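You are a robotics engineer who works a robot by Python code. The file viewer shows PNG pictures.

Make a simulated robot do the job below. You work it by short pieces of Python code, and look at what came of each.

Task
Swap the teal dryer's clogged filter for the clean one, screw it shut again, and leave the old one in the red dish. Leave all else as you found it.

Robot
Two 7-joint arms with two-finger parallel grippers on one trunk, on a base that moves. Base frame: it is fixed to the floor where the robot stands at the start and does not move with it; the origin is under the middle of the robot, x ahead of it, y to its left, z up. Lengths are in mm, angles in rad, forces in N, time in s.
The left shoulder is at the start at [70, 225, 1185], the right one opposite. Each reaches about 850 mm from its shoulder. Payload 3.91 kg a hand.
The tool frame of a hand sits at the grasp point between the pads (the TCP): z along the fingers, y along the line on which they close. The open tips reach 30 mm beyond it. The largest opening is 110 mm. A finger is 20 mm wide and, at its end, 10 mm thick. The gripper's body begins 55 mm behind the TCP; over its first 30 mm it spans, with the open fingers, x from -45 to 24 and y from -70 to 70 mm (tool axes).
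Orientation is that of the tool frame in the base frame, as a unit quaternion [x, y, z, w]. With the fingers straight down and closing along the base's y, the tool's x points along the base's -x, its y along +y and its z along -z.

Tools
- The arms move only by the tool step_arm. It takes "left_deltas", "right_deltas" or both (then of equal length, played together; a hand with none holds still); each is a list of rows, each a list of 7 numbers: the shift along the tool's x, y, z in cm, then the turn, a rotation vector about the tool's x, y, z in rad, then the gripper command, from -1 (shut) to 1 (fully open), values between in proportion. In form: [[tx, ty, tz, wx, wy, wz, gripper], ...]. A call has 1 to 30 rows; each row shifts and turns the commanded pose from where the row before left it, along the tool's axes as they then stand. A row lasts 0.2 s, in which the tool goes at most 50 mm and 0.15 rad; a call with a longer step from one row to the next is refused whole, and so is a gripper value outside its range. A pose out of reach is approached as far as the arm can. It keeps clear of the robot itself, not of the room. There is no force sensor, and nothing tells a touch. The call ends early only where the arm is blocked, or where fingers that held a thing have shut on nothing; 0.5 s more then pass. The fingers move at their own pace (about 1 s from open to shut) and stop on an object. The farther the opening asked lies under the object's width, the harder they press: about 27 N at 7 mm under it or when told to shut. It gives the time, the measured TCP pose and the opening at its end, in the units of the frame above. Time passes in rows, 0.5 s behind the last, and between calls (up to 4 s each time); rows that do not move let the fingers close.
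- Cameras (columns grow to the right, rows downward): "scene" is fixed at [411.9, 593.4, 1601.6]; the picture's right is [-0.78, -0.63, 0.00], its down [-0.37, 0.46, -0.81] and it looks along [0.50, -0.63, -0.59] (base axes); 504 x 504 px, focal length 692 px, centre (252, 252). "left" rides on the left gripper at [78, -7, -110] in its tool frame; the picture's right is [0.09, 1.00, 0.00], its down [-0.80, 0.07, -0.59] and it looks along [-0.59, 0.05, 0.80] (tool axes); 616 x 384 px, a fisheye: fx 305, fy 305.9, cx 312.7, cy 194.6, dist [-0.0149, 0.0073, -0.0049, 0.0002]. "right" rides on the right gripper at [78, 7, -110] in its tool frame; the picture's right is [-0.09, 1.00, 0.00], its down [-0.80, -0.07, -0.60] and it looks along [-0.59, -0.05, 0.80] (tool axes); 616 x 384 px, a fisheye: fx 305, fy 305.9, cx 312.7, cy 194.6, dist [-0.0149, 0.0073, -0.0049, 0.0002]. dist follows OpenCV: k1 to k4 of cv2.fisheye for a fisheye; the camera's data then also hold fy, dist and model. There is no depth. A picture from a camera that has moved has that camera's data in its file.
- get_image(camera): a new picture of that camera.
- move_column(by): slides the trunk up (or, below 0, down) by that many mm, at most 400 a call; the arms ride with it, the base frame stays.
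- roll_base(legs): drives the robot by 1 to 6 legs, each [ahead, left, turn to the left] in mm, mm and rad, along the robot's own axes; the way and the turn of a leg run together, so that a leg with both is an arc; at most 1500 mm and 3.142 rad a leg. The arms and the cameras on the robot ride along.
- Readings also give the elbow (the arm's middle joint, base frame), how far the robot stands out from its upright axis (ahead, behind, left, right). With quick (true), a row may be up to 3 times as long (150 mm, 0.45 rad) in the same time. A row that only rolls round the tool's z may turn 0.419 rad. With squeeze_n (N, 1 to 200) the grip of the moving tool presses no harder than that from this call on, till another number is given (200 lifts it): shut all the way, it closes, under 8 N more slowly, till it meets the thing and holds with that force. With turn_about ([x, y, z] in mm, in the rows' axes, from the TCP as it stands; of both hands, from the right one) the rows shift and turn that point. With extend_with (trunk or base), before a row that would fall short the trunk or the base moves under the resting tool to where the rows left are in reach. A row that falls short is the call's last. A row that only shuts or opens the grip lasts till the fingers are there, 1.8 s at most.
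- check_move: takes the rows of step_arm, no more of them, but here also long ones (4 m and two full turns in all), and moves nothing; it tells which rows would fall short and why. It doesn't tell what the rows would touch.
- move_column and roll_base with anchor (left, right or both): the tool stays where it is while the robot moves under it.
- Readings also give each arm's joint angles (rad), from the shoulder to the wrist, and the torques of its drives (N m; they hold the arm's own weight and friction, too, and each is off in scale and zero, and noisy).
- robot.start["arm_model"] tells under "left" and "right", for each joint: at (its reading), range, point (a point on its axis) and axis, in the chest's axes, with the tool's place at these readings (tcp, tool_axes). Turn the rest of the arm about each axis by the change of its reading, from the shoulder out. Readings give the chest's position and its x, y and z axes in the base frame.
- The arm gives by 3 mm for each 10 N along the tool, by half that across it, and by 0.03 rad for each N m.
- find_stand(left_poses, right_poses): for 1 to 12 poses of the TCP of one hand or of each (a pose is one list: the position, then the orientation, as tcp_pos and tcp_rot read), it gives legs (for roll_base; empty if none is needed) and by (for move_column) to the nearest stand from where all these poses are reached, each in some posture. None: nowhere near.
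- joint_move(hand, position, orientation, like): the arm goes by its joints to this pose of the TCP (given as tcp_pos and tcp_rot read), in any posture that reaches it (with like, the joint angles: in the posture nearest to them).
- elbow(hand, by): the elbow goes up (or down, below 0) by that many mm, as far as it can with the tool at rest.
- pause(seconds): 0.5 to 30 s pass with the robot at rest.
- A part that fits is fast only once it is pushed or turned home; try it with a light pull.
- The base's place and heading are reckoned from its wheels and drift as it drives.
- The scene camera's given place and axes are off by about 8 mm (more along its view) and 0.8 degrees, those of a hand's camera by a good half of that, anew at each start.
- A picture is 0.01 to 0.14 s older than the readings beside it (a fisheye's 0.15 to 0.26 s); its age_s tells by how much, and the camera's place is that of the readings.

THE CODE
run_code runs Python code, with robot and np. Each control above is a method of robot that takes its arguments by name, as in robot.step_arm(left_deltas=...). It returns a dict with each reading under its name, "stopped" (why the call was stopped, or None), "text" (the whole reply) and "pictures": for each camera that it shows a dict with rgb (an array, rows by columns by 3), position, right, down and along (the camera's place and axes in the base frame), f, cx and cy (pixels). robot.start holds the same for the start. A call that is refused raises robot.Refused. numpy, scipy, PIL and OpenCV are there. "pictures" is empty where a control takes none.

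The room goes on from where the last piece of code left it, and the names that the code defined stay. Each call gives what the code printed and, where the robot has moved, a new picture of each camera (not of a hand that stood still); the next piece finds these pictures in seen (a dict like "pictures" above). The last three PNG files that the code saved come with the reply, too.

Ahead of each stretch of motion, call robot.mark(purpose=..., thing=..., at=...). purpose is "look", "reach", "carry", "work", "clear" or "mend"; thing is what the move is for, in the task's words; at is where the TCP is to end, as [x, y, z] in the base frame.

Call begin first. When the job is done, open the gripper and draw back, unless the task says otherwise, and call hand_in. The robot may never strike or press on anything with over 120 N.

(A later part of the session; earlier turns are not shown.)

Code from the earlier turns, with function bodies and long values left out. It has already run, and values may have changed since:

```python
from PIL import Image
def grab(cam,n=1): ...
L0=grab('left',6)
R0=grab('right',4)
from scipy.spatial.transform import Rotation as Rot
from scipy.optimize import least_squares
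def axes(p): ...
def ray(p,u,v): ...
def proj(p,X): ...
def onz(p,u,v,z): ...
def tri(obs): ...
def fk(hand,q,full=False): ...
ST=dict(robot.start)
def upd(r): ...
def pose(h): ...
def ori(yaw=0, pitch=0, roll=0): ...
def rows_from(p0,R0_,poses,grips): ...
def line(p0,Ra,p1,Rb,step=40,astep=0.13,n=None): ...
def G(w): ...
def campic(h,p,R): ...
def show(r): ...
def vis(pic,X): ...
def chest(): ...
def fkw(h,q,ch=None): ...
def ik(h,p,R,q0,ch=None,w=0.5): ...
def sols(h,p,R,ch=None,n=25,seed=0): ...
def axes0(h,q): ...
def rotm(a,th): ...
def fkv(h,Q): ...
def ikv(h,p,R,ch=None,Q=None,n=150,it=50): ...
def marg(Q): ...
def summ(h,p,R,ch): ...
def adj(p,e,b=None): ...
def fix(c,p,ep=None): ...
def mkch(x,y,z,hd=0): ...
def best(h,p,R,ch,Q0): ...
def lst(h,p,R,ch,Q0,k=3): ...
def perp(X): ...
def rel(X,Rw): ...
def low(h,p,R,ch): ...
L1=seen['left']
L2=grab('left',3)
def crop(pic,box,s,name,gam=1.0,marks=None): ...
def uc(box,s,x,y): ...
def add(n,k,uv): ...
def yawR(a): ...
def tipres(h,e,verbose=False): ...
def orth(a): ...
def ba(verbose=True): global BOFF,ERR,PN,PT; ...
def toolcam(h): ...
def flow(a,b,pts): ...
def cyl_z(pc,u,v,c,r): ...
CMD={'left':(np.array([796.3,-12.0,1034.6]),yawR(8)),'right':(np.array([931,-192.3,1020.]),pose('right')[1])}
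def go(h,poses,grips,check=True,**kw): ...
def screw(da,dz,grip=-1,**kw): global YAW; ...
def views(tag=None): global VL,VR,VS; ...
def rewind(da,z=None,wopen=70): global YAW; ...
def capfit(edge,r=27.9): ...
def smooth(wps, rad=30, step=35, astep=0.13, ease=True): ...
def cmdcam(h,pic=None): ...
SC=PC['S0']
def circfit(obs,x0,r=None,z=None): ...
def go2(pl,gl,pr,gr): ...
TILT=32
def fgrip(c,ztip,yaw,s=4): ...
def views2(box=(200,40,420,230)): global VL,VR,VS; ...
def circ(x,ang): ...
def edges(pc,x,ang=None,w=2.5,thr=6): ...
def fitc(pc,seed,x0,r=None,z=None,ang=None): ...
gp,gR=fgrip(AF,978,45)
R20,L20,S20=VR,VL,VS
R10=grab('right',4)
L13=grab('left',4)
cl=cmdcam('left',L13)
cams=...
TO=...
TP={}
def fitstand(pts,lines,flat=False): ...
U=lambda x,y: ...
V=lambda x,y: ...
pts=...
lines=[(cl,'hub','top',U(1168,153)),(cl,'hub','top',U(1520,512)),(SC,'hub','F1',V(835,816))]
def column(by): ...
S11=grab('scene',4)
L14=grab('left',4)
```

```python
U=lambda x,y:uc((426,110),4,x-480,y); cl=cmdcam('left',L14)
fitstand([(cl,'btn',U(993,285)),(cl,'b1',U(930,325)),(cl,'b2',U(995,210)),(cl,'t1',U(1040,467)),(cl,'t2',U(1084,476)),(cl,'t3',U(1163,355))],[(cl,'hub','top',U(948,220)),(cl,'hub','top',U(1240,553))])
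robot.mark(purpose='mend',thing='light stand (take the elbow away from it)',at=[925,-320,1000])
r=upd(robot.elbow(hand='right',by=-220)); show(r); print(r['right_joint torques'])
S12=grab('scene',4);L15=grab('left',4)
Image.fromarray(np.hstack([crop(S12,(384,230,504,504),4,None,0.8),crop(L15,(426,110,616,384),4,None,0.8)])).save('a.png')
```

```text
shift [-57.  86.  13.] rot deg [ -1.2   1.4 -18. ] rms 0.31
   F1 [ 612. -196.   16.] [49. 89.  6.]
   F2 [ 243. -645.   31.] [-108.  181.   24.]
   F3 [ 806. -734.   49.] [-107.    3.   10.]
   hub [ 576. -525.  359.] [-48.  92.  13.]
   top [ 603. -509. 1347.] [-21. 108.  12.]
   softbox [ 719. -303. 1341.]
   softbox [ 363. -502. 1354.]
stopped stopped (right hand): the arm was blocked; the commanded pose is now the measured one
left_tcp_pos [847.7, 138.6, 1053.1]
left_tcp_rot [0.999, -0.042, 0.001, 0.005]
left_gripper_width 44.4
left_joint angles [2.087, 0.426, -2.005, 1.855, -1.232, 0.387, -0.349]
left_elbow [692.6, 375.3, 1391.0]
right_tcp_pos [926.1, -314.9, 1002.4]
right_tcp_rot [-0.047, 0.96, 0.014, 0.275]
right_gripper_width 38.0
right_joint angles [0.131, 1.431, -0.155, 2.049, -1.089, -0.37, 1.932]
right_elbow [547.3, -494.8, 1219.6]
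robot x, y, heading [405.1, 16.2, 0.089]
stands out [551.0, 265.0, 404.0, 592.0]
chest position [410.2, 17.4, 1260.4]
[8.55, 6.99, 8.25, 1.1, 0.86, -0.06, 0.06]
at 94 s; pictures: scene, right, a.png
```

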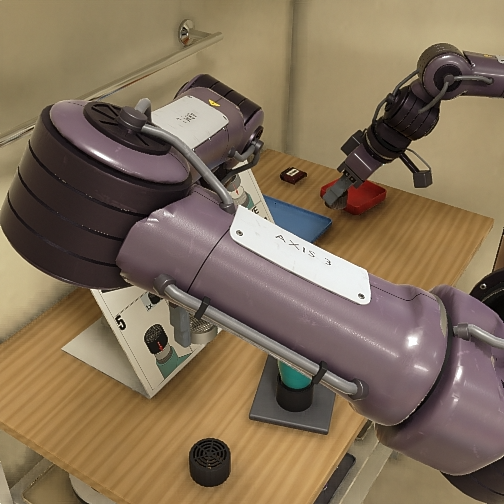

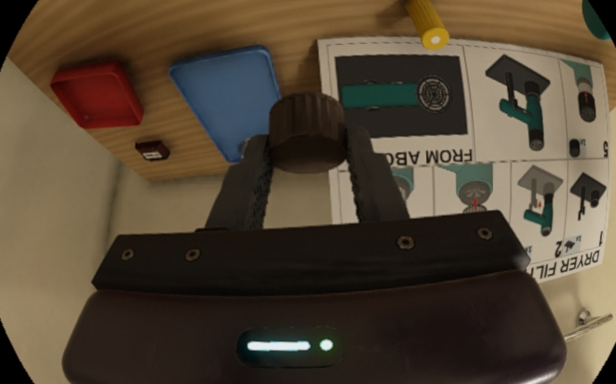

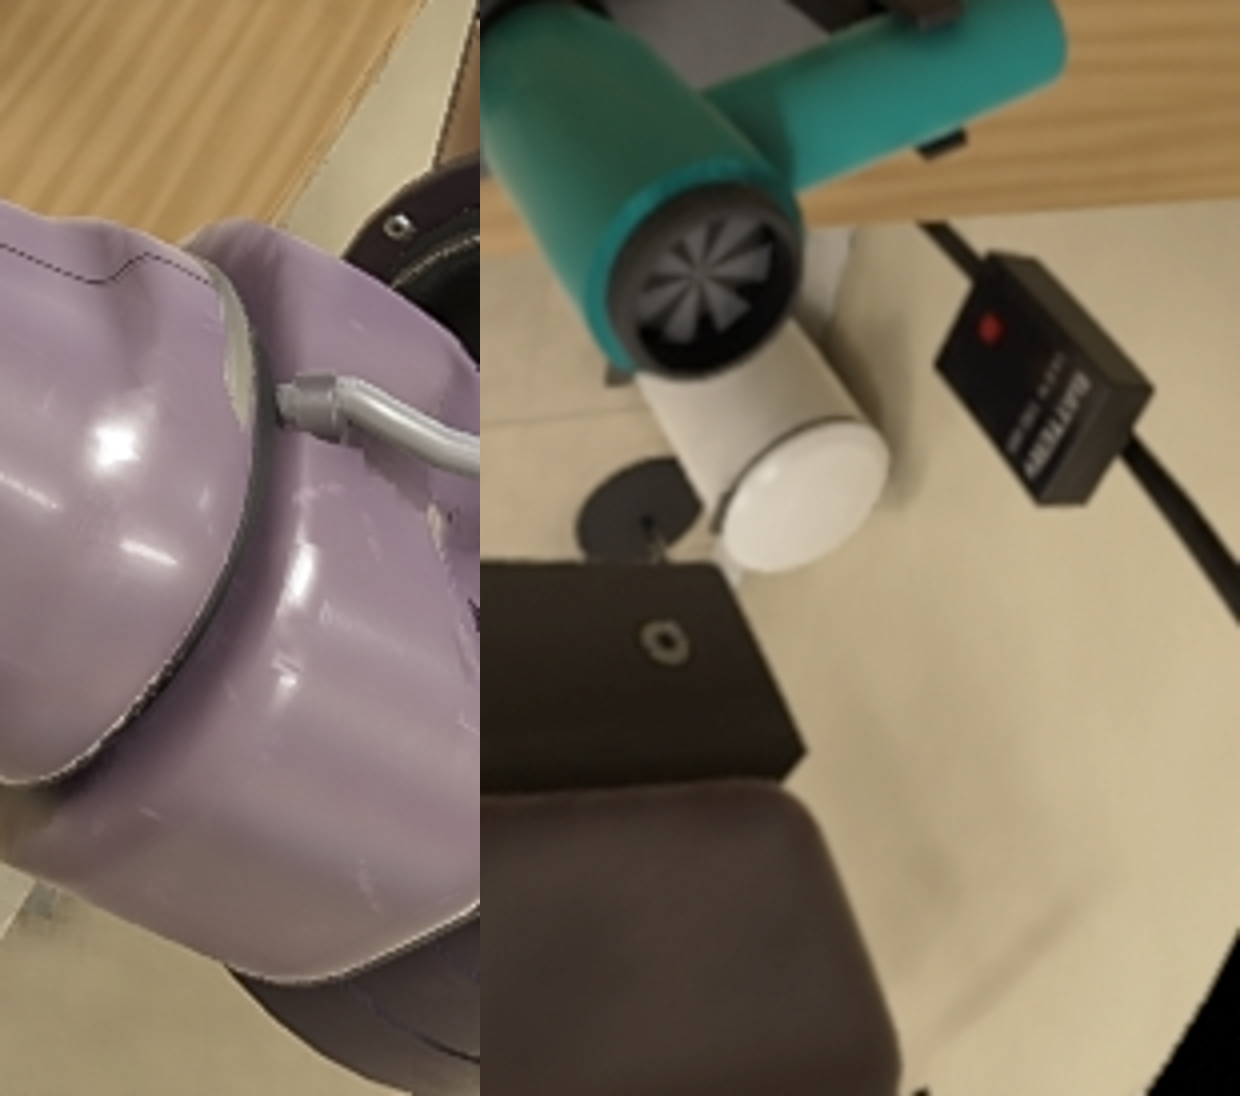

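```python
S13=grab('scene',4);L16=grab('left',4)
r=robot.get_image(camera='left'); print({k:v for k,v in r.items() if k!='pictures'})
print(flow(L15,L16,[(553,192),(481,178)]),flow(L14,L16,[(481,178)]),flow(S11,S13,[(236,225),(368,300)]),flow(S12,S13,[(236,225),(368,300)]))
Image.fromarray(np.hstack([crop(S13,(384,230,504,504),4,None,0.8),crop(L16,(426,110,616,384),4,None,0.8)])).save('a.png')
_=crop(S13,(0,0,504,504),2,'b.png')
```

```text
{'stopped': None, 'text': 'taken', 'taken': ''}
[[-0.005 -0.008]
 [-0.002 -0.008]] [[1.127 1.315]] [[-4.126 -2.314]
 [-8.798 -5.586]] [[-0.238 -0.125]
 [-0.281 -0.216]]
at 94 s; pictures: a.png, b.png
```

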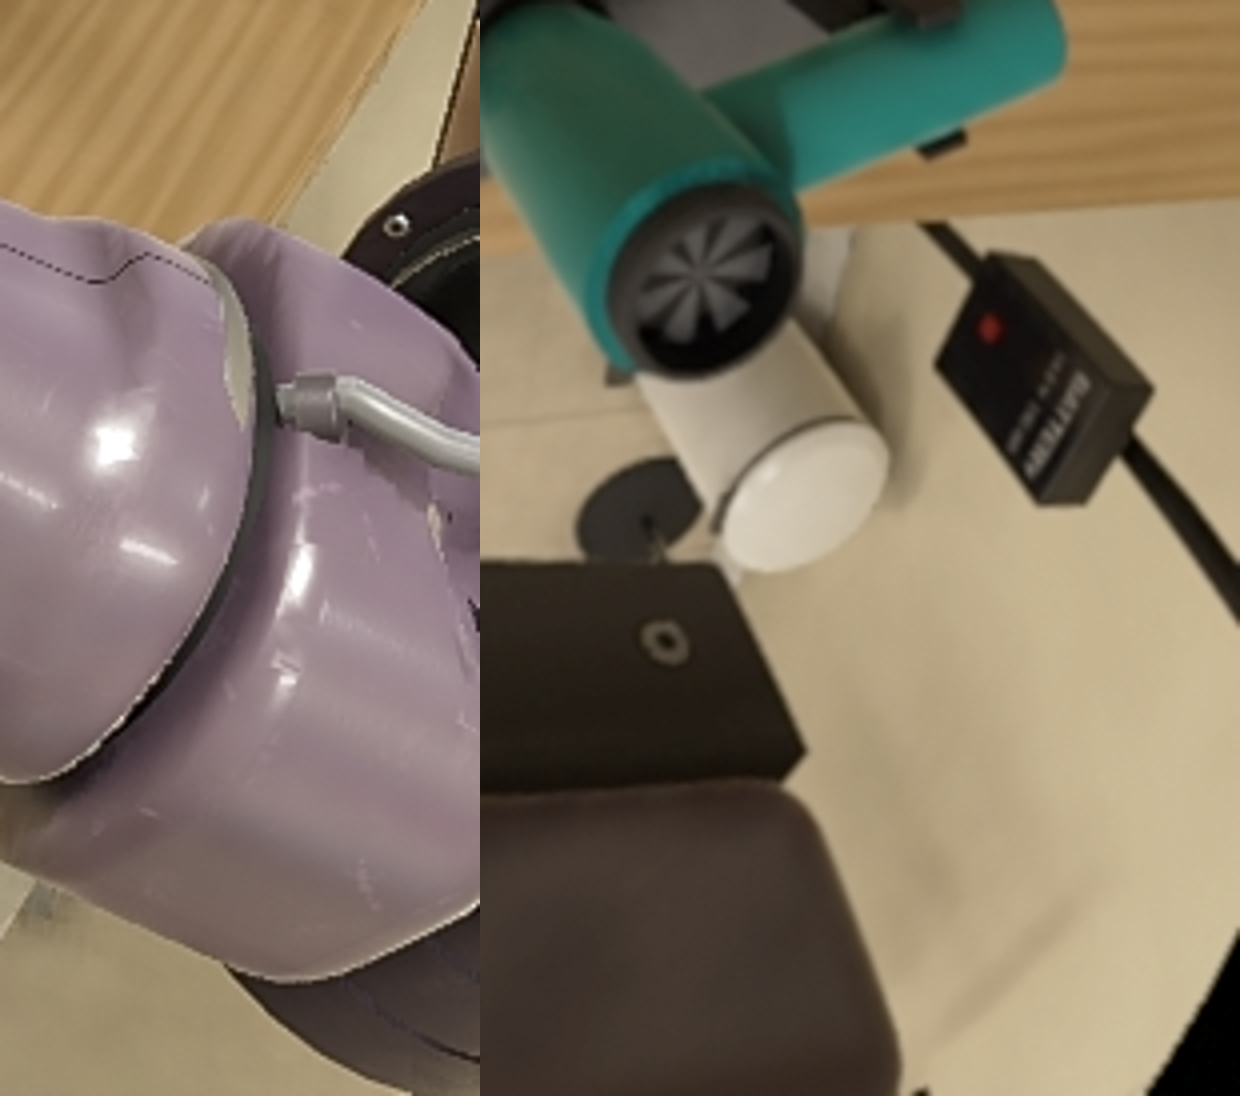

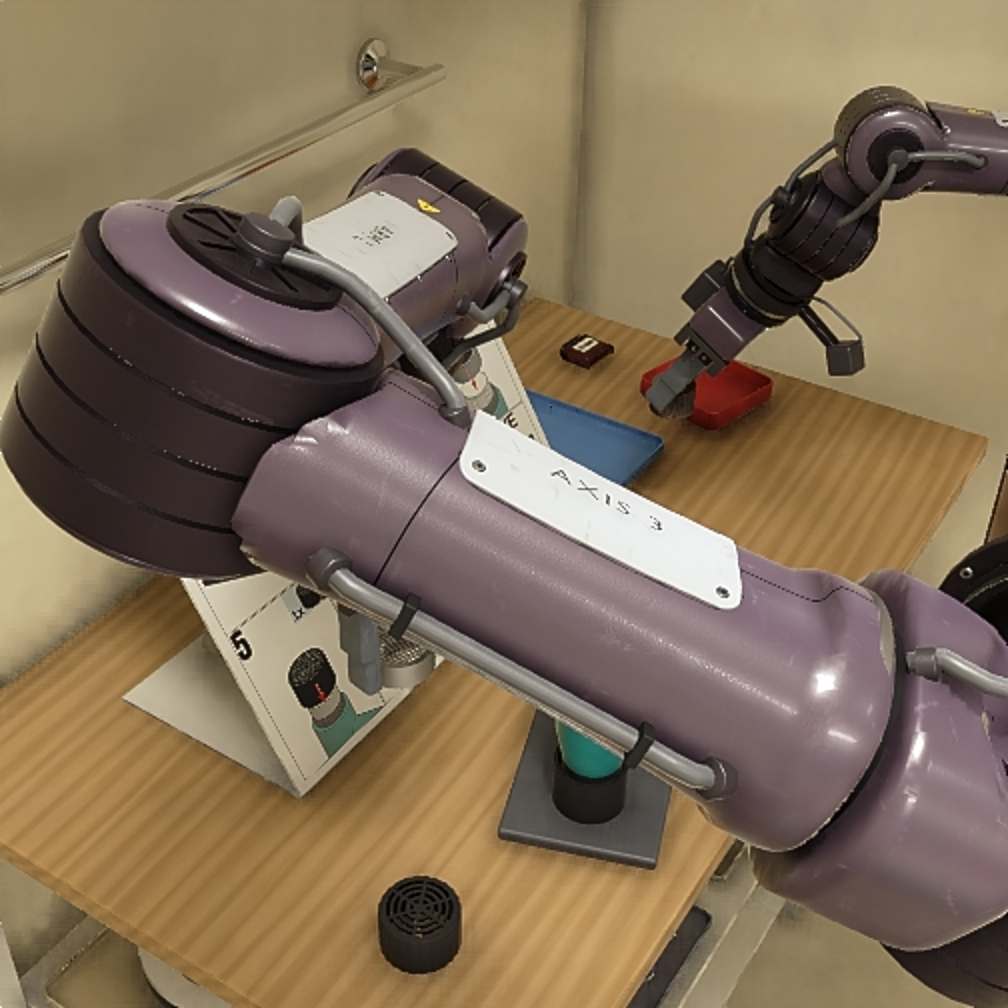

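```python
TP['F3']=np.array([919,-760,10.]); TP['F2'][2]=10; TP['hub'][:2]=[620,-618];TP['top']=np.array([628,-624,1335.])
def fitstand(pts,lines,floor=()):
    c=np.r_[TP['hub'][:2],0]
    def T(x,X): return Rot.from_rotvec(x[3:]).apply(X-c)+c+x[:3]
    def f(x):
        r=[proj(pc,T(x,TP[n_]))[0]-uv for pc,n_,uv in pts]
        for pc,a,b,uv in lines:
            nn=np.cross(T(x,TP[a])-pc['position'],T(x,TP[b])-pc['position']); r.append([pc['f']*ray(pc,*uv)@nn/np.linalg.norm(nn)])
        r.append([T(x,TP[k])[2]-10 for k in floor])
        return np.concatenate(r)
    s=least_squares(f,np.zeros(6),x_scale=[10,10,10,.01,.01,.01])
    print(floor,'shift',s.x[:3].round(),'rot deg',np.degrees(s.x[3:]).round(1),'rms',np.sqrt(np.mean(s.fun**2)).round(2))
    print('   ',{n_:T(s.x,TP[n_]).round().tolist() for n_ in('F1','F2','F3','hub','top')},'softbox',[T(s.x,np.array(X,float)).round().tolist() for X in([670,-385,1335],[393,-685,1335])])
    return s.x
cl=cmdcam('left',L16)
for pts,lines in(([(cl,'btn',U(993,285)),(cl,'b1',U(930,325)),(cl,'b2',U(995,210)),(cl,'t1',U(1040,467)),(cl,'t2',U(1084,476)),(cl,'t3',U(1163,355))],[(cl,'hub','top',U(948,220)),(cl,'hub','top',U(1240,553))]),
  ([(cl,'btn',U(990,327)),(cl,'b1',U(935,364)),(cl,'b2',U(992,250)),(cl,'t1',U(1037,503)),(cl,'t2',U(1084,505)),(cl,'t3',U(1156,389))],[(cl,'hub','top',U(930,223)),(cl,'hub','top',U(1240,600))])):
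    for fl_ in((),('F2','F3'),('F1','F2'),('F1','F3'),('F1','F2','F3')): fitstand(pts,lines,fl_)
    print()
print(ST['chest axes'])
```

```text
() shift [-53.  85.  13.] rot deg [ -1.3   1.  -17.3] rms 0.32
    {'F1': [612.0, -198.0, 15.0], 'F2': [249.0, -652.0, 32.0], 'F3': [811.0, -758.0, 22.0], 'hub': [575.0, -526.0, 359.0], 'top': [601.0, -515.0, 1347.0]} softbox [[713.0, -299.0, 1341.0], [359.0, -503.0, 1352.0]]
('F2', 'F3') shift [-40. 106.   4.] rot deg [  1.3  -0.  -17. ] rms 0.42
    {'F1': [623.0, -178.0, 22.0], 'F2': [262.0, -633.0, 10.0], 'F3': [824.0, -736.0, 10.0], 'hub': [579.0, -520.0, 350.0], 'top': [581.0, -551.0, 1339.0]} softbox [[691.0, -335.0, 1344.0], [338.0, -541.0, 1338.0]]
('F1', 'F2') shift [-50.  85.  -1.] rot deg [  0.2   0.3 -16.9] rms 0.52
    {'F1': [613.0, -198.0, 10.0], 'F2': [253.0, -655.0, 10.0], 'F3': [815.0, -756.0, 7.0], 'hub': [572.0, -534.0, 345.0], 'top': [582.0, -546.0, 1334.0]} softbox [[691.0, -329.0, 1334.0], [339.0, -536.0, 1335.0]]
('F1', 'F3') shift [-56.  82.   3.] rot deg [ -0.5   0.9 -17.4] rms 0.45
    {'F1': [610.0, -201.0, 10.0], 'F2': [246.0, -654.0, 18.0], 'F3': [807.0, -761.0, 10.0], 'hub': [569.0, -534.0, 349.0], 'top': [591.0, -536.0, 1337.0]} softbox [[703.0, -321.0, 1334.0], [349.0, -524.0, 1341.0]]
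('F1', 'F2', 'F3') shift [-46.  84.   0.] rot deg [  0.    0.  -16.5] rms 0.52
    {'F1': [614.0, -199.0, 10.0], 'F2': [257.0, -658.0, 10.0], 'F3': [820.0, -755.0, 10.0], 'hub': [574.0, -535.0, 346.0], 'top': [580.0, -543.0, 1335.0]} softbox [[688.0, -326.0, 1335.0], [338.0, -535.0, 1335.0]]

() shift [-79.  50.  13.] rot deg [ -2.6   1.  -11.4] rms 0.31
    {'F1': [551.0, -230.0, 8.0], 'F2': [237.0, -718.0, 36.0], 'F3': [806.0, -766.0, 26.0], 'hub': [549.0, -553.0, 358.0], 'top': [577.0, -519.0, 1347.0]} softbox [[666.0, -293.0, 1335.0], [335.0, -532.0, 1353.0]]
('F2', 'F3') shift [-71.  70.   1.] rot deg [  0.3  -0.  -11.5] rms 0.45
    {'F1': [560.0, -210.0, 12.0], 'F2': [245.0, -698.0, 10.0], 'F3': [814.0, -746.0, 10.0], 'hub': [549.0, -549.0, 347.0], 'top': [555.0, -561.0, 1336.0]} softbox [[644.0, -336.0, 1337.0], [313.0, -574.0, 1336.0]]
('F1', 'F2') shift [-70.  65.   0.] rot deg [ -0.1  -0.1 -11.2] rms 0.46
    {'F1': [559.0, -215.0, 10.0], 'F2': [246.0, -705.0, 10.0], 'F3': [816.0, -750.0, 11.0], 'hub': [549.0, -552.0, 346.0], 'top': [554.0, -558.0, 1335.0]} softbox [[642.0, -332.0, 1335.0], [312.0, -573.0, 1335.0]]
('F1', 'F3') shift [-75.  65.   1.] rot deg [ -0.2   0.3 -11.7] rms 0.45
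    {'F1': [557.0, -215.0, 10.0], 'F2': [240.0, -703.0, 13.0], 'F3': [809.0, -753.0, 10.0], 'hub': [547.0, -552.0, 347.0], 'top': [559.0, -557.0, 1336.0]} softbox [[648.0, -331.0, 1335.0], [316.0, -569.0, 1337.0]]
('F1', 'F2', 'F3') shift [-72.  66.   0.] rot deg [ -0.    0.  -11.4] rms 0.45
    {'F1': [558.0, -215.0, 10.0], 'F2': [244.0, -703.0, 10.0], 'F3': [813.0, -750.0, 10.0], 'hub': [548.0, -552.0, 346.0], 'top': [555.0, -560.0, 1335.0]} softbox [[643.0, -334.0, 1335.0], [313.0, -573.0, 1335.0]]

[[0.996, 0.0897, -0.0017], [-0.0897, 0.996, -0.0005], [0.0016, 0.0007, 1.0]]
at 94 s; pictures: none, as the robot has not moved
```

```python
CMD['right']=pose('right')
def drive(legs):
    b0=np.array(ST['robot x, y, heading']); r=upd(robot.roll_base(legs=legs)); b1=np.array(r['robot x, y, heading'])
    Rz=Rot.from_rotvec([0,0,b1[2]-b0[2]])
    for h in CMD:
        CMD[h]=(Rz.apply(CMD[h][0]-np.r_[b0[:2],0])+np.r_[b1[:2],0],Rz*CMD[h][1]); print(h,r[h+'_tcp_pos'],np.round(r[h+'_tcp_pos']-CMD[h][0],1),(CMD[h][1].inv()*pose(h)[1]).as_rotvec().round(3),r[h+'_elbow'],r[h+'_joint torques'],r[h+'_gripper_width'])
    print(r['stopped'],r['chest position'],b1); return r
robot.mark(purpose='mend',thing='light stand (get clear of it)',at=[956,-250,1002])
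r=drive([[35,62,0]])
S14=grab('scene',4);L17=grab('left',4);R11=grab('right',4)
Image.fromarray(np.hstack([crop(S14,(384,230,504,504),4,None,0.8),crop(L17,(426,110,616,384),4,None,0.8)])).save('a.png')
```

```text
left [879.8, 203.0, 1052.7] [-3.3 -0.9 -2.3] [-0.01   0.002 -0.   ] [723.6, 443.2, 1392.2] [15.26, 1.6, 11.4, -2.33, -0.05, -0.29, 0.14] 44.4
right [958.2, -248.4, 1001.2] [-2.4 -2.7 -1.2] [-0.    -0.     0.003] [579.2, -427.6, 1218.1] [7.94, 7.38, 9.0, 0.96, 0.86, 0.03, 0.13] 38.0
None [441.6, 81.9, 1260.3] [438.6    83.8     0.092]
at 96 s; pictures: scene, right, left, a.png
```

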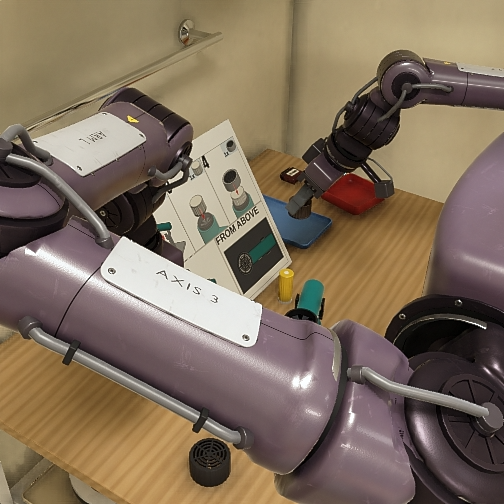

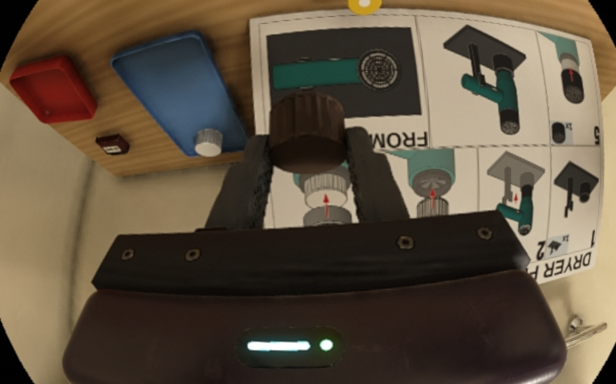

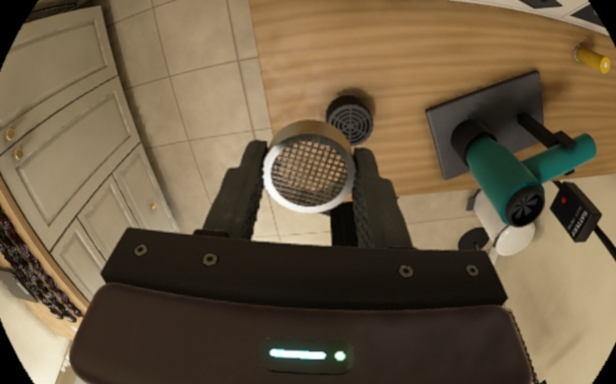

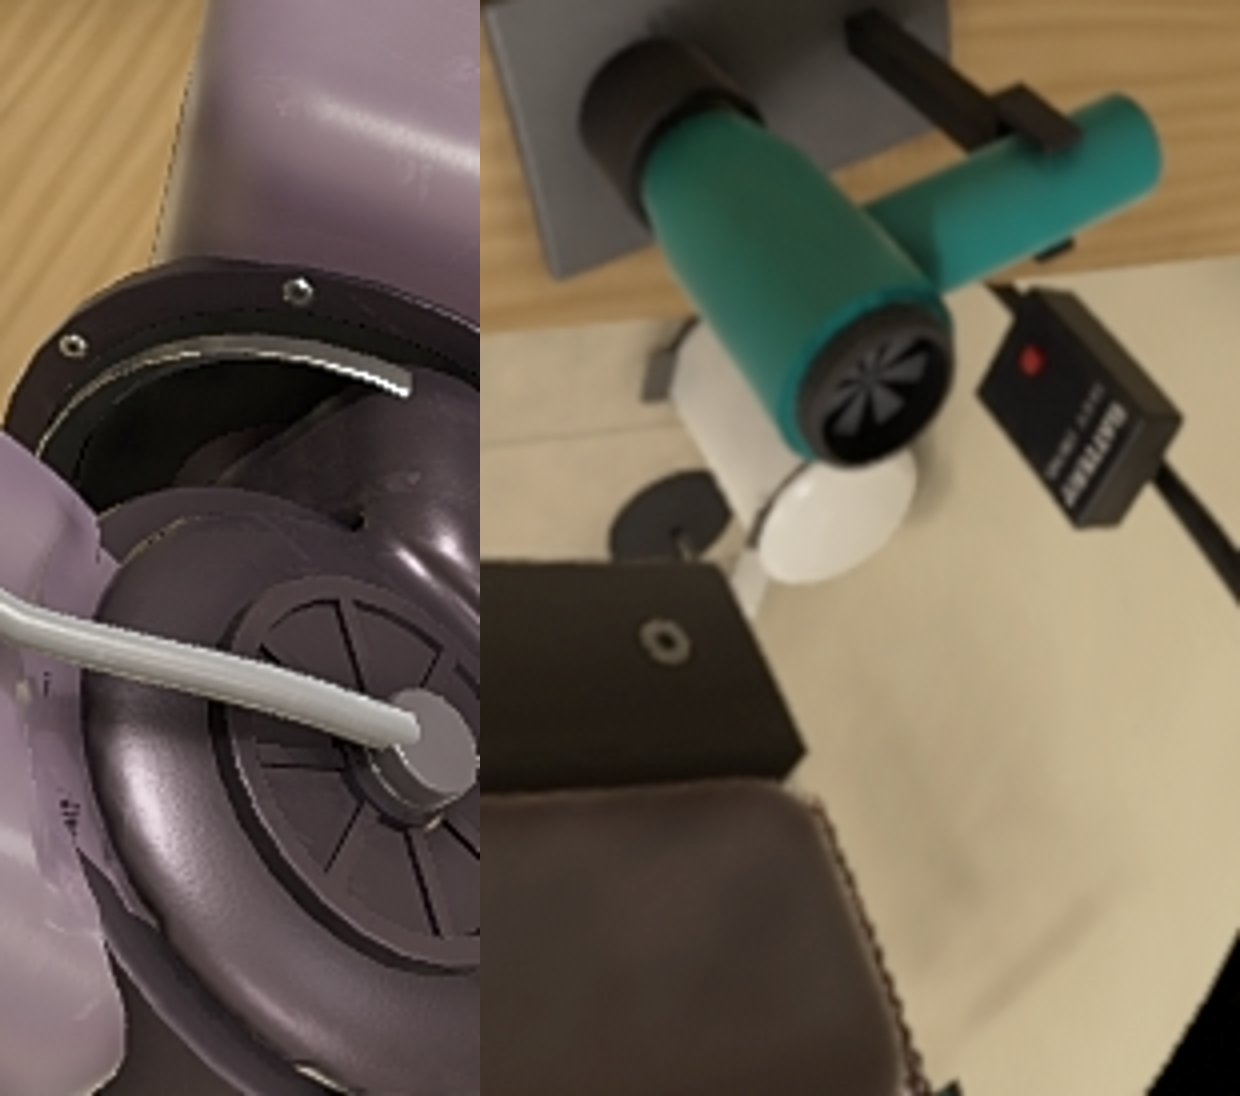

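```python
CMD['left']=(CMD['left'][0]+[-2.5,0,-1.5],CMD['left'][1]); CMD['right']=(CMD['right'][0]+[-1.5,-1.5,-.6],CMD['right'][1])
cl=cmdcam('left',L17)
print('pB',onz(cl,*U(557,282),809.2),PT['pB'],'fan',onz(cl,*U(867,380),961))
pts,lines=[(cl,'btn',U(1032,360)),(cl,'b1',U(975,395)),(cl,'b2',U(1032,286)),(cl,'t1',U(1078,527)),(cl,'t2',U(1120,527)),(cl,'t3',U(1185,418))],[(cl,'hub','top',U(1000,288)),(cl,'hub','top',U(1240,582))]
for fl_ in((),('F1','F2','F3')): fitstand(pts,lines,fl_)
_=crop(R11,(0,10,270,190),5,'a.png',0.7);_=crop(R10,(60,0,330,180),5,'b.png',0.7)
```

```text
pB [726.932   9.241 809.2  ] [726.582   5.939 809.157] fan [799.255 -10.069 961.   ]
() shift [-77.  64.   9.] rot deg [ -1.9   1.4 -10.5] rms 0.42
    {'F1': [548.0, -216.0, 9.0], 'F2': [241.0, -709.0, 32.0], 'F3': [811.0, -748.0, 18.0], 'hub': [552.0, -544.0, 355.0], 'top': [586.0, -521.0, 1343.0]} softbox [[671.0, -294.0, 1334.0], [344.0, -538.0, 1350.0]]
('F1', 'F2', 'F3') shift [-64.  75.   0.] rot deg [ 0.   0.  -9.6] rms 0.51
    {'F1': [556.0, -206.0, 10.0], 'F2': [257.0, -704.0, 10.0], 'F3': [827.0, -733.0, 10.0], 'hub': [556.0, -543.0, 346.0], 'top': [564.0, -551.0, 1335.0]} softbox [[645.0, -322.0, 1335.0], [322.0, -572.0, 1335.0]]
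at 96 s; pictures: a.png, b.png
```

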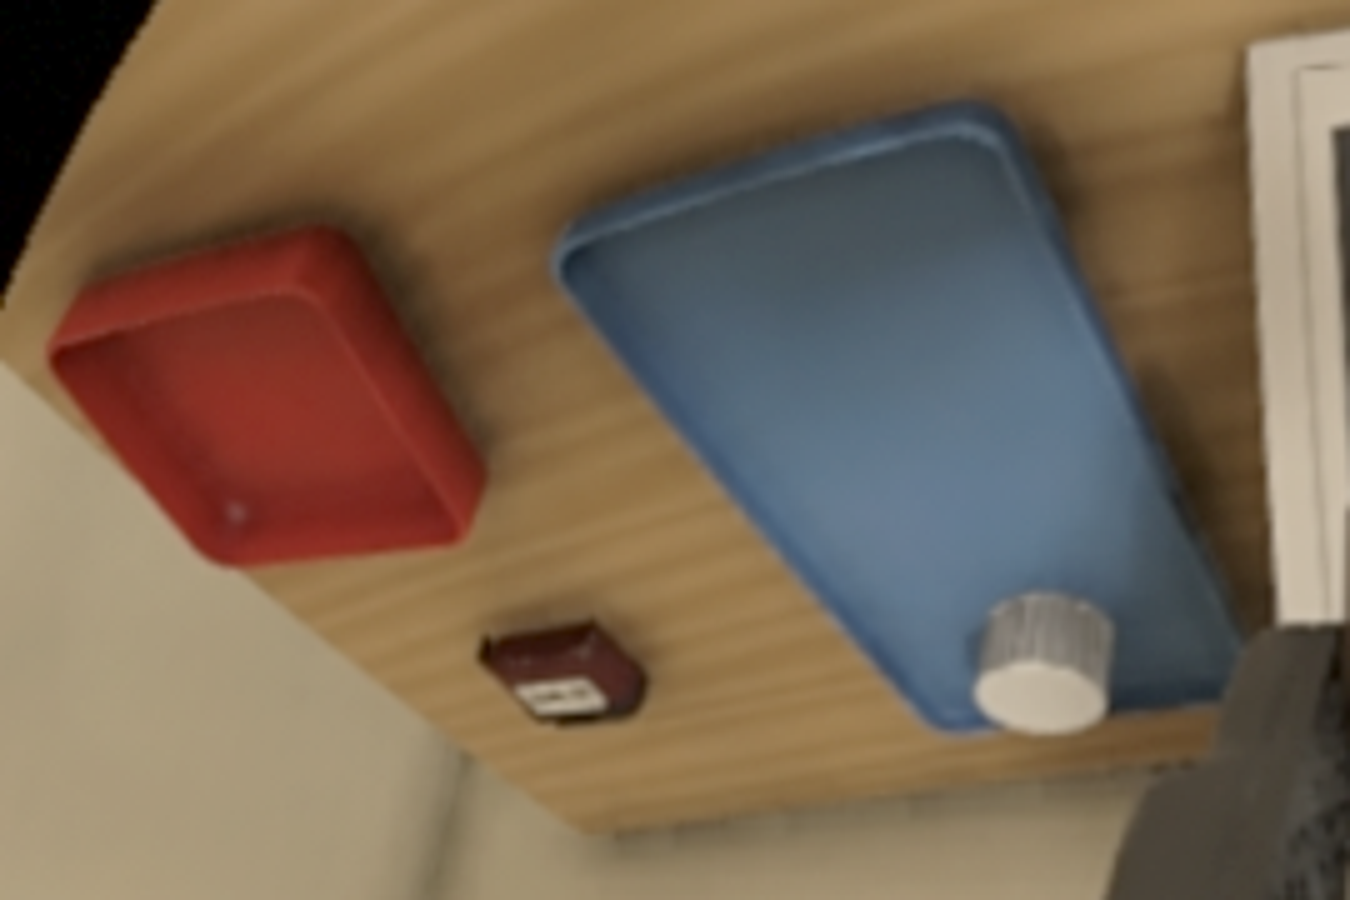

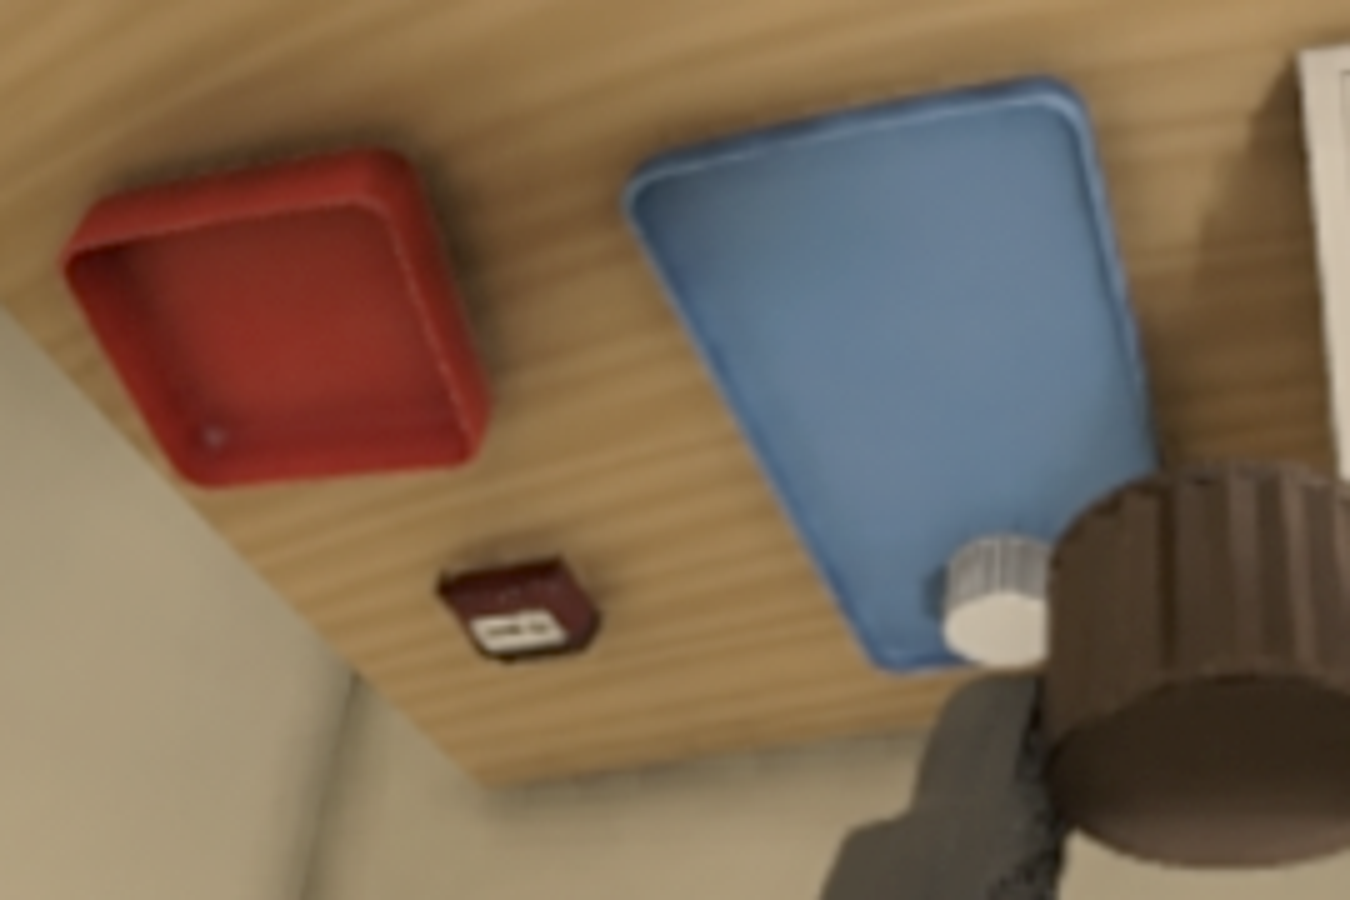

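```python
c11=cmdcam('right',R11); W=lambda x,y:uc((0,10),5,x,y)
print('lab',onz(c11,*W(562,697),821),PT['lab'],'cBR',onz(c11,*W(1248,45),803),PT['cBR'])
D=np.array([onz(c11,*W(*xy),824) for xy in((45,352),(305,283),(468,540),(220,570))]); print(D,D.mean(0))
xf,e,sd=fitc(c11,[W(975,692),W(1108,700),W(1040,660),W(1045,734)],[1205,-383,830,19.4],z=829); print(xf,sd,circfit([(c11,e)],xf,r=19.4)[0])
robot.mark(purpose='carry',thing="clogged filter (to the red dish)",at=[1038,-565,846])
r=column(-80)
p,R=CMD['right']
r=go('right',smooth([(p,R),(p+[8,-50,0],ori(0,TILT)),([995,-410,895],ori(-10,TILT))],rad=40),-1)
```

```text
lab [1202.603 -549.818  821.   ] [1197.897 -553.712  821.924] cBR [1015.084 -294.192  803.   ] [1010.219 -292.91   804.683]
[[ 999.837 -614.48   824.   ]
 [1010.674 -514.886  824.   ]
 [1113.313 -528.291  824.   ]
 [1102.342 -627.738  824.   ]] [1056.541 -571.349  824.   ]
[1217.08 -383.    829.     20.26] 0.66332495807108 [1200.54 -377.27  838.94   19.4 ]
left [879.0, 201.0, 975.0] [-1.6 -2.9  1.5] [722.4, 441.7, 1313.2] [14.48, 1.62, 10.62, -2.87, 0.15, -0.35, 0.1] 44.4
right [956.4, -251.1, 922.6] [-2.7 -3.9  0.8] [580.6, -425.6, 1134.3] [7.44, 6.95, 8.58, 0.67, 1.0, -0.04, 0.13] 38.0
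None [441.3, 81.6, 1180.7] [438.5, 83.6, 0.092]
stopped None | tcp [990.5, -412.3, 895.1] err [-4.5 -2.3  0.1] rot err [-0.003 -0.001  0.005] w 38.0 
 q [0.059, 1.574, -0.26, 1.663, -0.833, -0.197, 1.871] tau [8.11, 9.96, 9.27, -0.06, 0.9, 0.05, 0.2] elbow [572.9, -433.7, 1180.8] chest [440.7, 80.0, 1183.4]
at 99 s; pictures: scene, right, left
```

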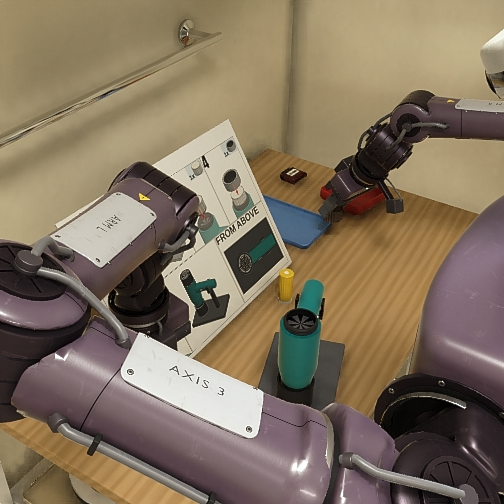

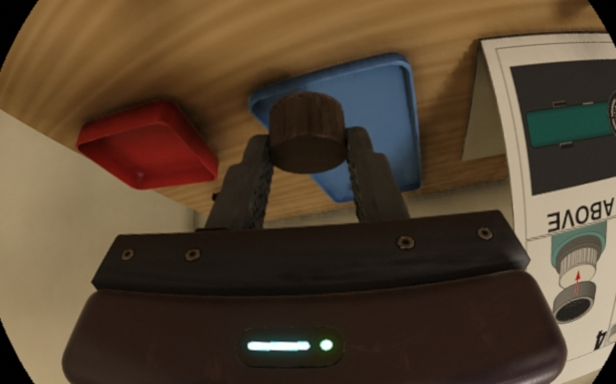

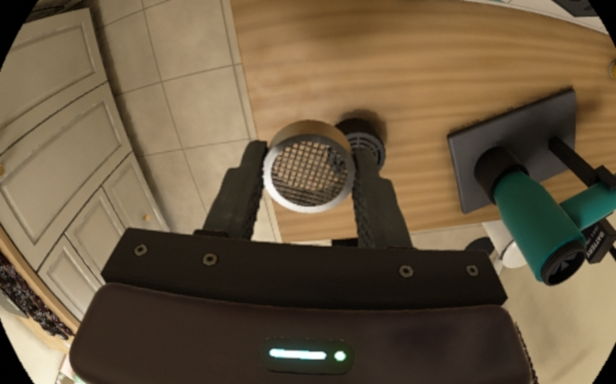

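```python
R12=grab('right',4); c12=adj(campic('right',*pose('right')),ERR[2]); c12['rgb']=R12['rgb']; S15=grab('scene',3)
r=upd(robot.elbow(hand='right',by=-220)); show(r); print(r['right_joint torques'])
_=crop(R12,(60,70,260,210),6,'a.png',0.7)
```

```text
stopped None
left_tcp_pos [878.5, 200.9, 973.7]
left_tcp_rot [0.999, -0.041, 0.002, 0.003]
left_gripper_width 44.4
left_joint angles [2.086, 0.431, -2.002, 1.859, -1.236, 0.386, -0.349]
left_elbow [727.8, 443.3, 1310.8]
right_tcp_pos [991.2, -413.5, 894.5]
right_tcp_rot [0.086, 0.957, -0.022, 0.275]
right_gripper_width 38.0
right_joint angles [0.187, 0.742, 0.522, 1.534, -1.457, -0.885, 1.316]
right_elbow [599.6, -339.2, 974.6]
robot x, y, heading [438.5, 83.6, 0.092]
stands out [553.0, 265.0, 402.0, 626.0]
chest position [441.5, 80.1, 1179.9]
[9.08, 9.09, 4.76, 5.7, 0.74, 0.24, 0.11]
at 101 s; pictures: scene, a.png
```

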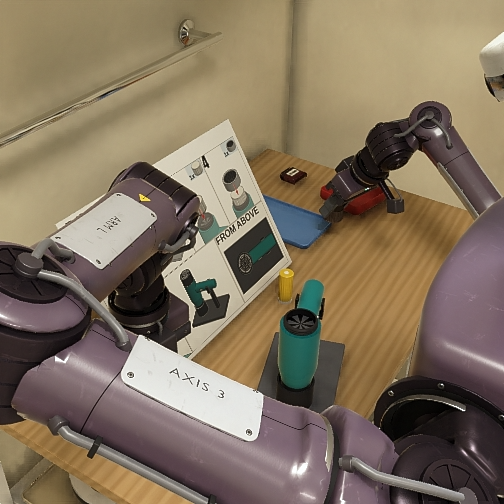

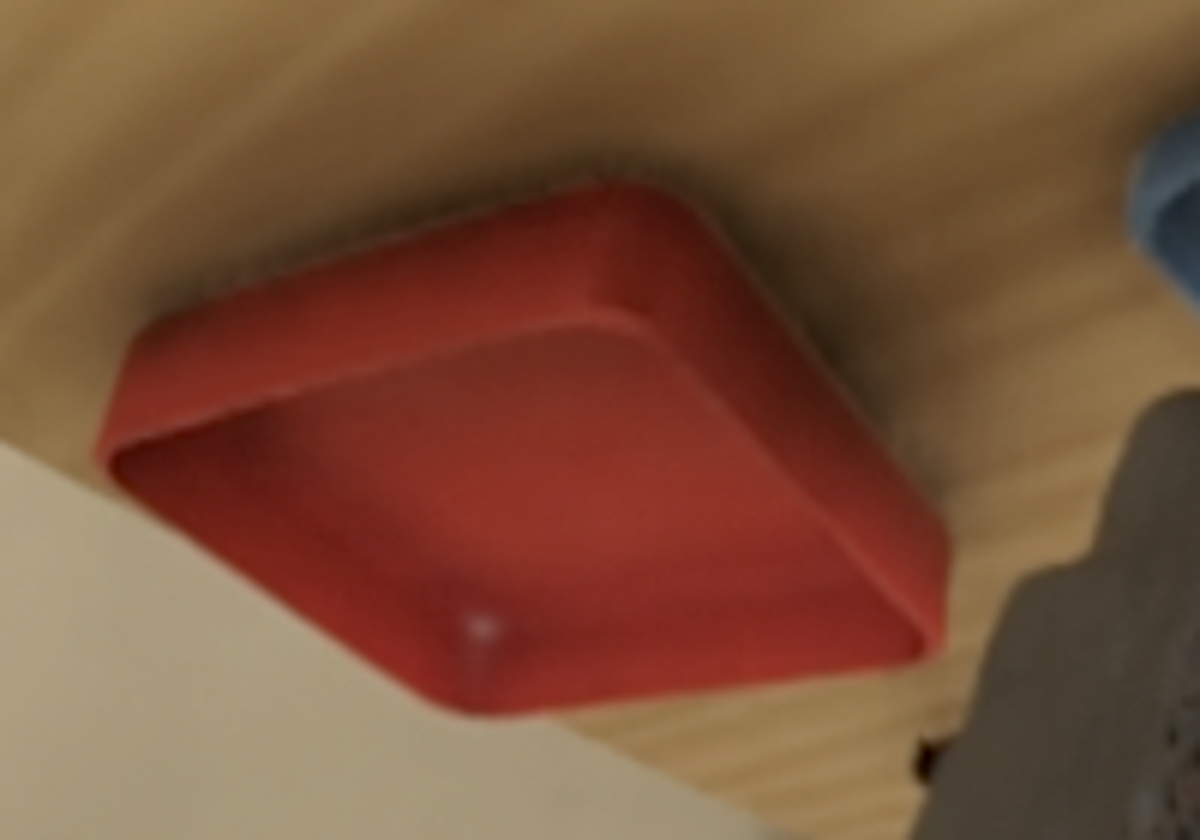

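```python
W2=lambda x,y:uc((60,70),6,x,y)
c11=adj(campic('right',[956.5,-250,1002],CMD_R11 if 'CMD_R11' in globals() else Rot.from_matrix(axes(c11).T@axes(toolcam('right')))),ERR[2]); c11['rgb']=R11['rgb']
for a,b in zip(((45,352),(305,283),(468,540),(220,570)),((97,458),(612,311),(943,655),(460,715))): print(tri([(c11,*W(*a)),(c12,*W2(*b))]),onz(c12,*W2(*b),824))
print('table',tri([(c11,*W(330,224)),(c12,*W2(635,180))]))
CMD['right']=(np.array([991.3,-413,895]),CMD['right'][1]); CMD['left']=(np.array([879,201.3,973.7]),CMD['left'][1])
dp,dR=fgrip([1052,-572],803+16.5,-35); print(dp)
robot.mark(purpose='carry',thing="clogged filter (to the red dish)",at=[float(x) for x in dp])
p,R=CMD['right']
ps=smooth([(p,R),(dp+[0,0,50],dR),(dp+[0,0,12],dR)],rad=20,step=30); ps+=[ps[-1]]
r=go('right',ps,-1)
R13=grab('right',4);S16=grab('scene',4); _=crop(R13,(160,20,460,220),4,'a.png',0.7);_=crop(S16,(300,130,420,230),8,'b.png',0.7)
```

```text
(array([1003.224, -633.394,  814.902]), [array([-0.8,  0.1]), array([ 1.2, -0.3])]) [ 994.199 -618.161  824.   ]
(array([1017.911, -533.144,  811.576]), [array([-0.4,  0.5]), array([ 0.6, -0.8])]) [1005.562 -520.753  824.   ]
(array([1119.907, -540.511,  816.649]), [array([-0.1,  0.2]), array([ 0.2, -0.2])]) [1106.656 -532.273  824.   ]
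(array([1118.738, -659.821,  807.964]), [array([-0.9,  0.5]), array([ 1.1, -0.8])]) [1092.054 -631.515  824.   ]
table (array([1016.544, -533.963,  791.358]), [array([ 0.1, -0.1]), array([-0.1,  0.2])])
[1042.254 -565.176  844.941]
stopped None | tcp [1043.1, -564.5, 857.3] err [0.8 0.7 0.4] rot err [-0.005 -0.001  0.004] w 38.0 
 q [0.489, 0.923, 0.162, 0.904, -0.899, -0.824, 1.14] tau [11.29, 9.51, 4.45, 5.78, 0.78, 0.19, 0.11] elbow [649.6, -369.2, 1032.0] chest [441.9, 79.8, 1179.9]
at 104 s; pictures: scene, right, a.png, b.png
```

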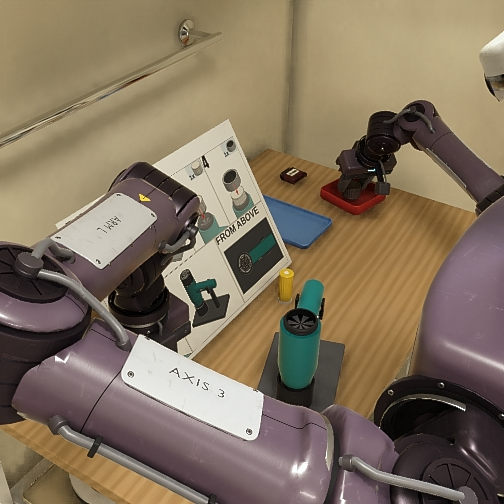

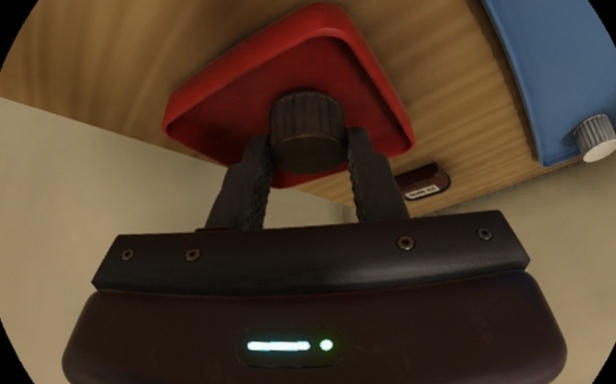

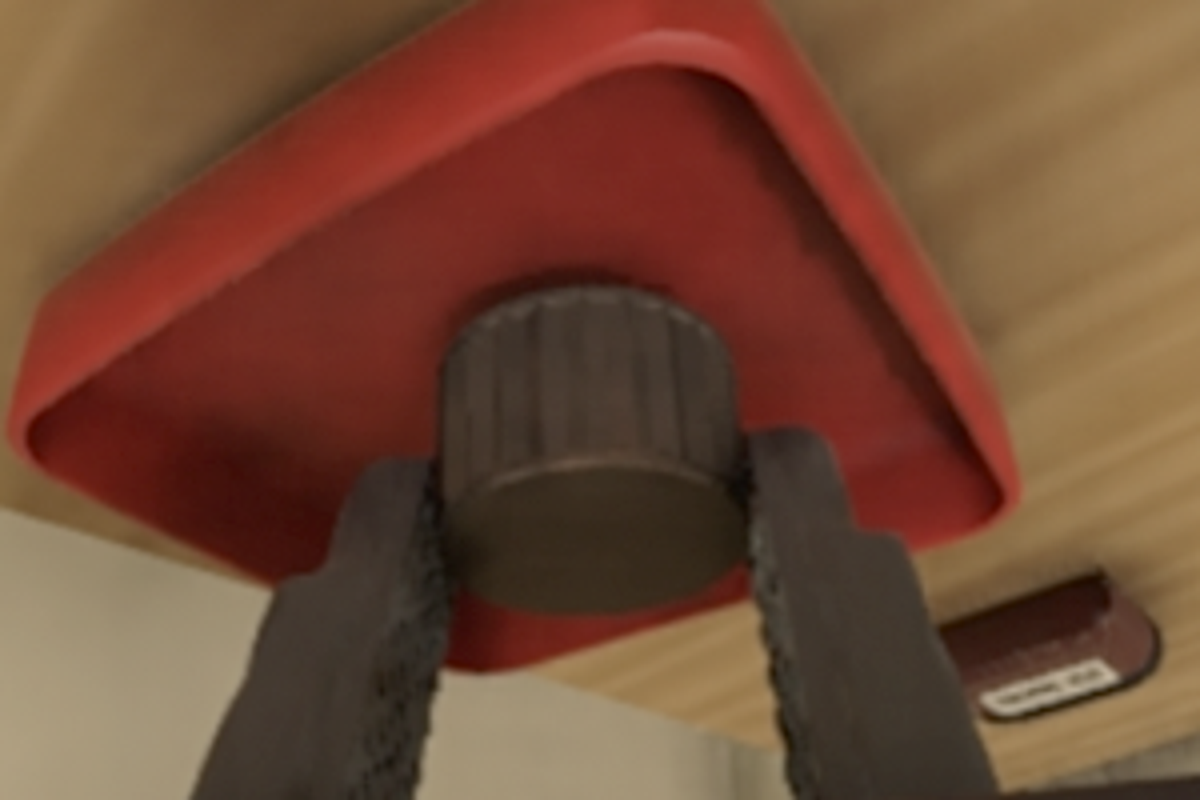

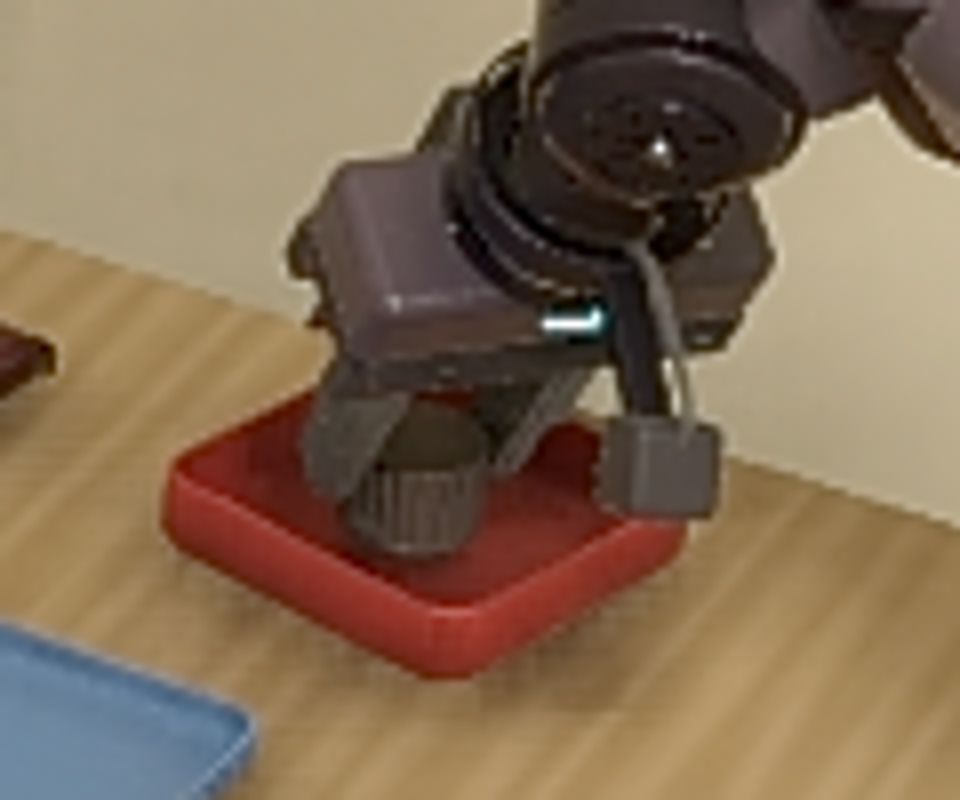

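```python
c13=cmdcam('right',R13); W3=lambda x,y:uc((160,20),4,x,y)
c13b=adj(campic('right',*pose('right')),ERR[2])
for cc in(c13,c13b):
    for a,b,c_ in zip(((45,352),(305,283),(468,540)),((97,458),(612,311),(943,655)),((10,440),(690,35),(1018,505))): print(tri([(c11,*W(*a)),(c12,*W2(*b)),(cc,*W3(*c_))]))
    print('bottom',tri([(c11,*W(330,224)),(c12,*W2(635,180)),(cc,325,2)]))
    print('lab',tri([(c11,*W(562,697)),(cc,*W3(1048,690))]))
    print('fil',tri([(c11,*W(1042,697)),(cc,601,151)]))
# height of the held filter
cg=adj(campic('right',gp,gR),ERR[2]); cg['rgb']=R20['rgb']
xt,e,sd=fitc(cg,[uc((200,40),5,*xy) for xy in((347,575),(738,555),(540,472),(540,668))],[799.5,-13.6,986,19.4],r=19.4); print('top',xt,sd,'bottom',cyl_z(cg,*uc((200,40),5,535,256),xt[:2],19.4))
```

```text
(array([ 996.728, -621.876,  822.564]), [array([-1.5, -0.4]), array([0.3, 0.9]), array([ 3.7, -1.8])])
(array([1012.646, -526.817,  816.979]), [array([-0.9, -0.2]), array([ 1.3, -0.7]), array([0.6, 1.7])])
(array([1117.204, -538.221,  818.168]), [array([-0.2, -0.3]), array([ 0.6, -0.3]), array([-0.3,  1. ])])
bottom (array([1011.578, -527.676,  797.445]), [array([-0.3, -0.6]), array([0.8, 0.4]), array([-0.1,  0.7])])
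lab (array([1217.876, -567.589,  810.821]), [array([-0.3,  0.6]), array([ 0.2, -1.2])])
fil (array([1219.939, -387.338,  825.708]), [array([-0.1,  0.3]), array([ 0. , -0.6])])
(array([ 998.697, -625.372,  820.196]), [array([-1.2, -0.3]), array([0.6, 0.4]), array([ 2.4, -1.1])])
(array([1012.316, -525.821,  817.958]), [array([-0.8,  0. ]), array([ 1.8, -0.2]), array([-1.1,  0.3])])
(array([1115.634, -536.805,  819.636]), [array([-0.3, -0.2]), array([0.9, 0.2]), array([-0.7, -0. ])])
bottom (array([1011.351, -526.704,  798.438]), [array([-0.2, -0.3]), array([1.3, 0.9]), array([-2. , -0.5])])
lab (array([1215.264, -565.573,  812.888]), [array([-0.4,  0.8]), array([ 0.3, -1.6])])
fil (array([1218.548, -387.061,  827.561]), [array([-0.3,  0.9]), array([ 0. , -1.7])])
top [799.19 -14.39 985.76  19.4 ] 0.4212834185757861 bottom 960.5324840257852
at 104 s; pictures: none, as the robot has not moved
```

```python
dp2=np.r_[dp[:2],843.5]
r=go('right',[(dp2+[0,0,dz],dR) for dz in(7,3,0,0,0)],[-1]*4+[G(56)])
R14=grab('right',3)
cp,cR=fgrip([1218,-386],801.5+17.5,4)
robot.mark(purpose='reach',thing="clean filter",at=[float(x) for x in cp])
p,R=CMD['right']
ps=smooth([(p,R),(p+[0,0,55],R),(cp+[-10,-3,115],cR)],rad=25,step=35)
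r=go('right',ps,G(60))
R15=grab('right',4); c15=cmdcam('right',R15)
if r and not r['stopped']:
    r=column(-70)
    R16=grab('right',4);S17=grab('scene',4); _=crop(R16,(200,20,420,200),5,'a.png',0.8);_=crop(S17,(230,80,420,260),6,'b.png',0.7)
```

```text
stopped None | tcp [1042.6, -563.4, 843.1] err [ 0.3  1.8 -0.4] rot err [-0.001 -0.002  0.005] w 56.0 
 q [0.471, 0.916, 0.15, 0.89, -0.86, -0.798, 1.122] tau [10.84, 9.93, 5.15, 5.93, 0.73, 0.23, 0.16] elbow [646.6, -364.4, 1028.3] chest [441.8, 79.9, 1179.9]
stopped None | tcp [1197.3, -391.2, 959.8] err [ 1.2 -1.4  0.4] rot err [ 0.004 -0.003  0.   ] w 60.0 
 q [1.229, 0.654, -0.096, 0.421, -0.986, -0.892, 0.525] tau [16.74, 2.71, 1.97, 7.45, 0.29, 0.5, 0.2] elbow [772.9, -297.9, 1121.2] chest [442.9, 80.1, 1181.1]
left [878.9, 201.4, 903.0] [-0.1  0.1 -0.7] [719.2, 442.5, 1242.5] [14.53, 2.92, 10.85, -2.41, 0.19, -0.36, 0.13] 44.4
right [1196.7, -389.1, 891.3] [0.6 0.7 1.9] [773.3, -294.9, 1050.0] [16.8, 2.57, 2.01, 7.51, 0.46, 0.49, 0.06] 60.0
None [441.4, 81.7, 1110.4] [438.5, 83.6, 0.092]
at 110 s; pictures: scene, right, left, a.png, b.png
```

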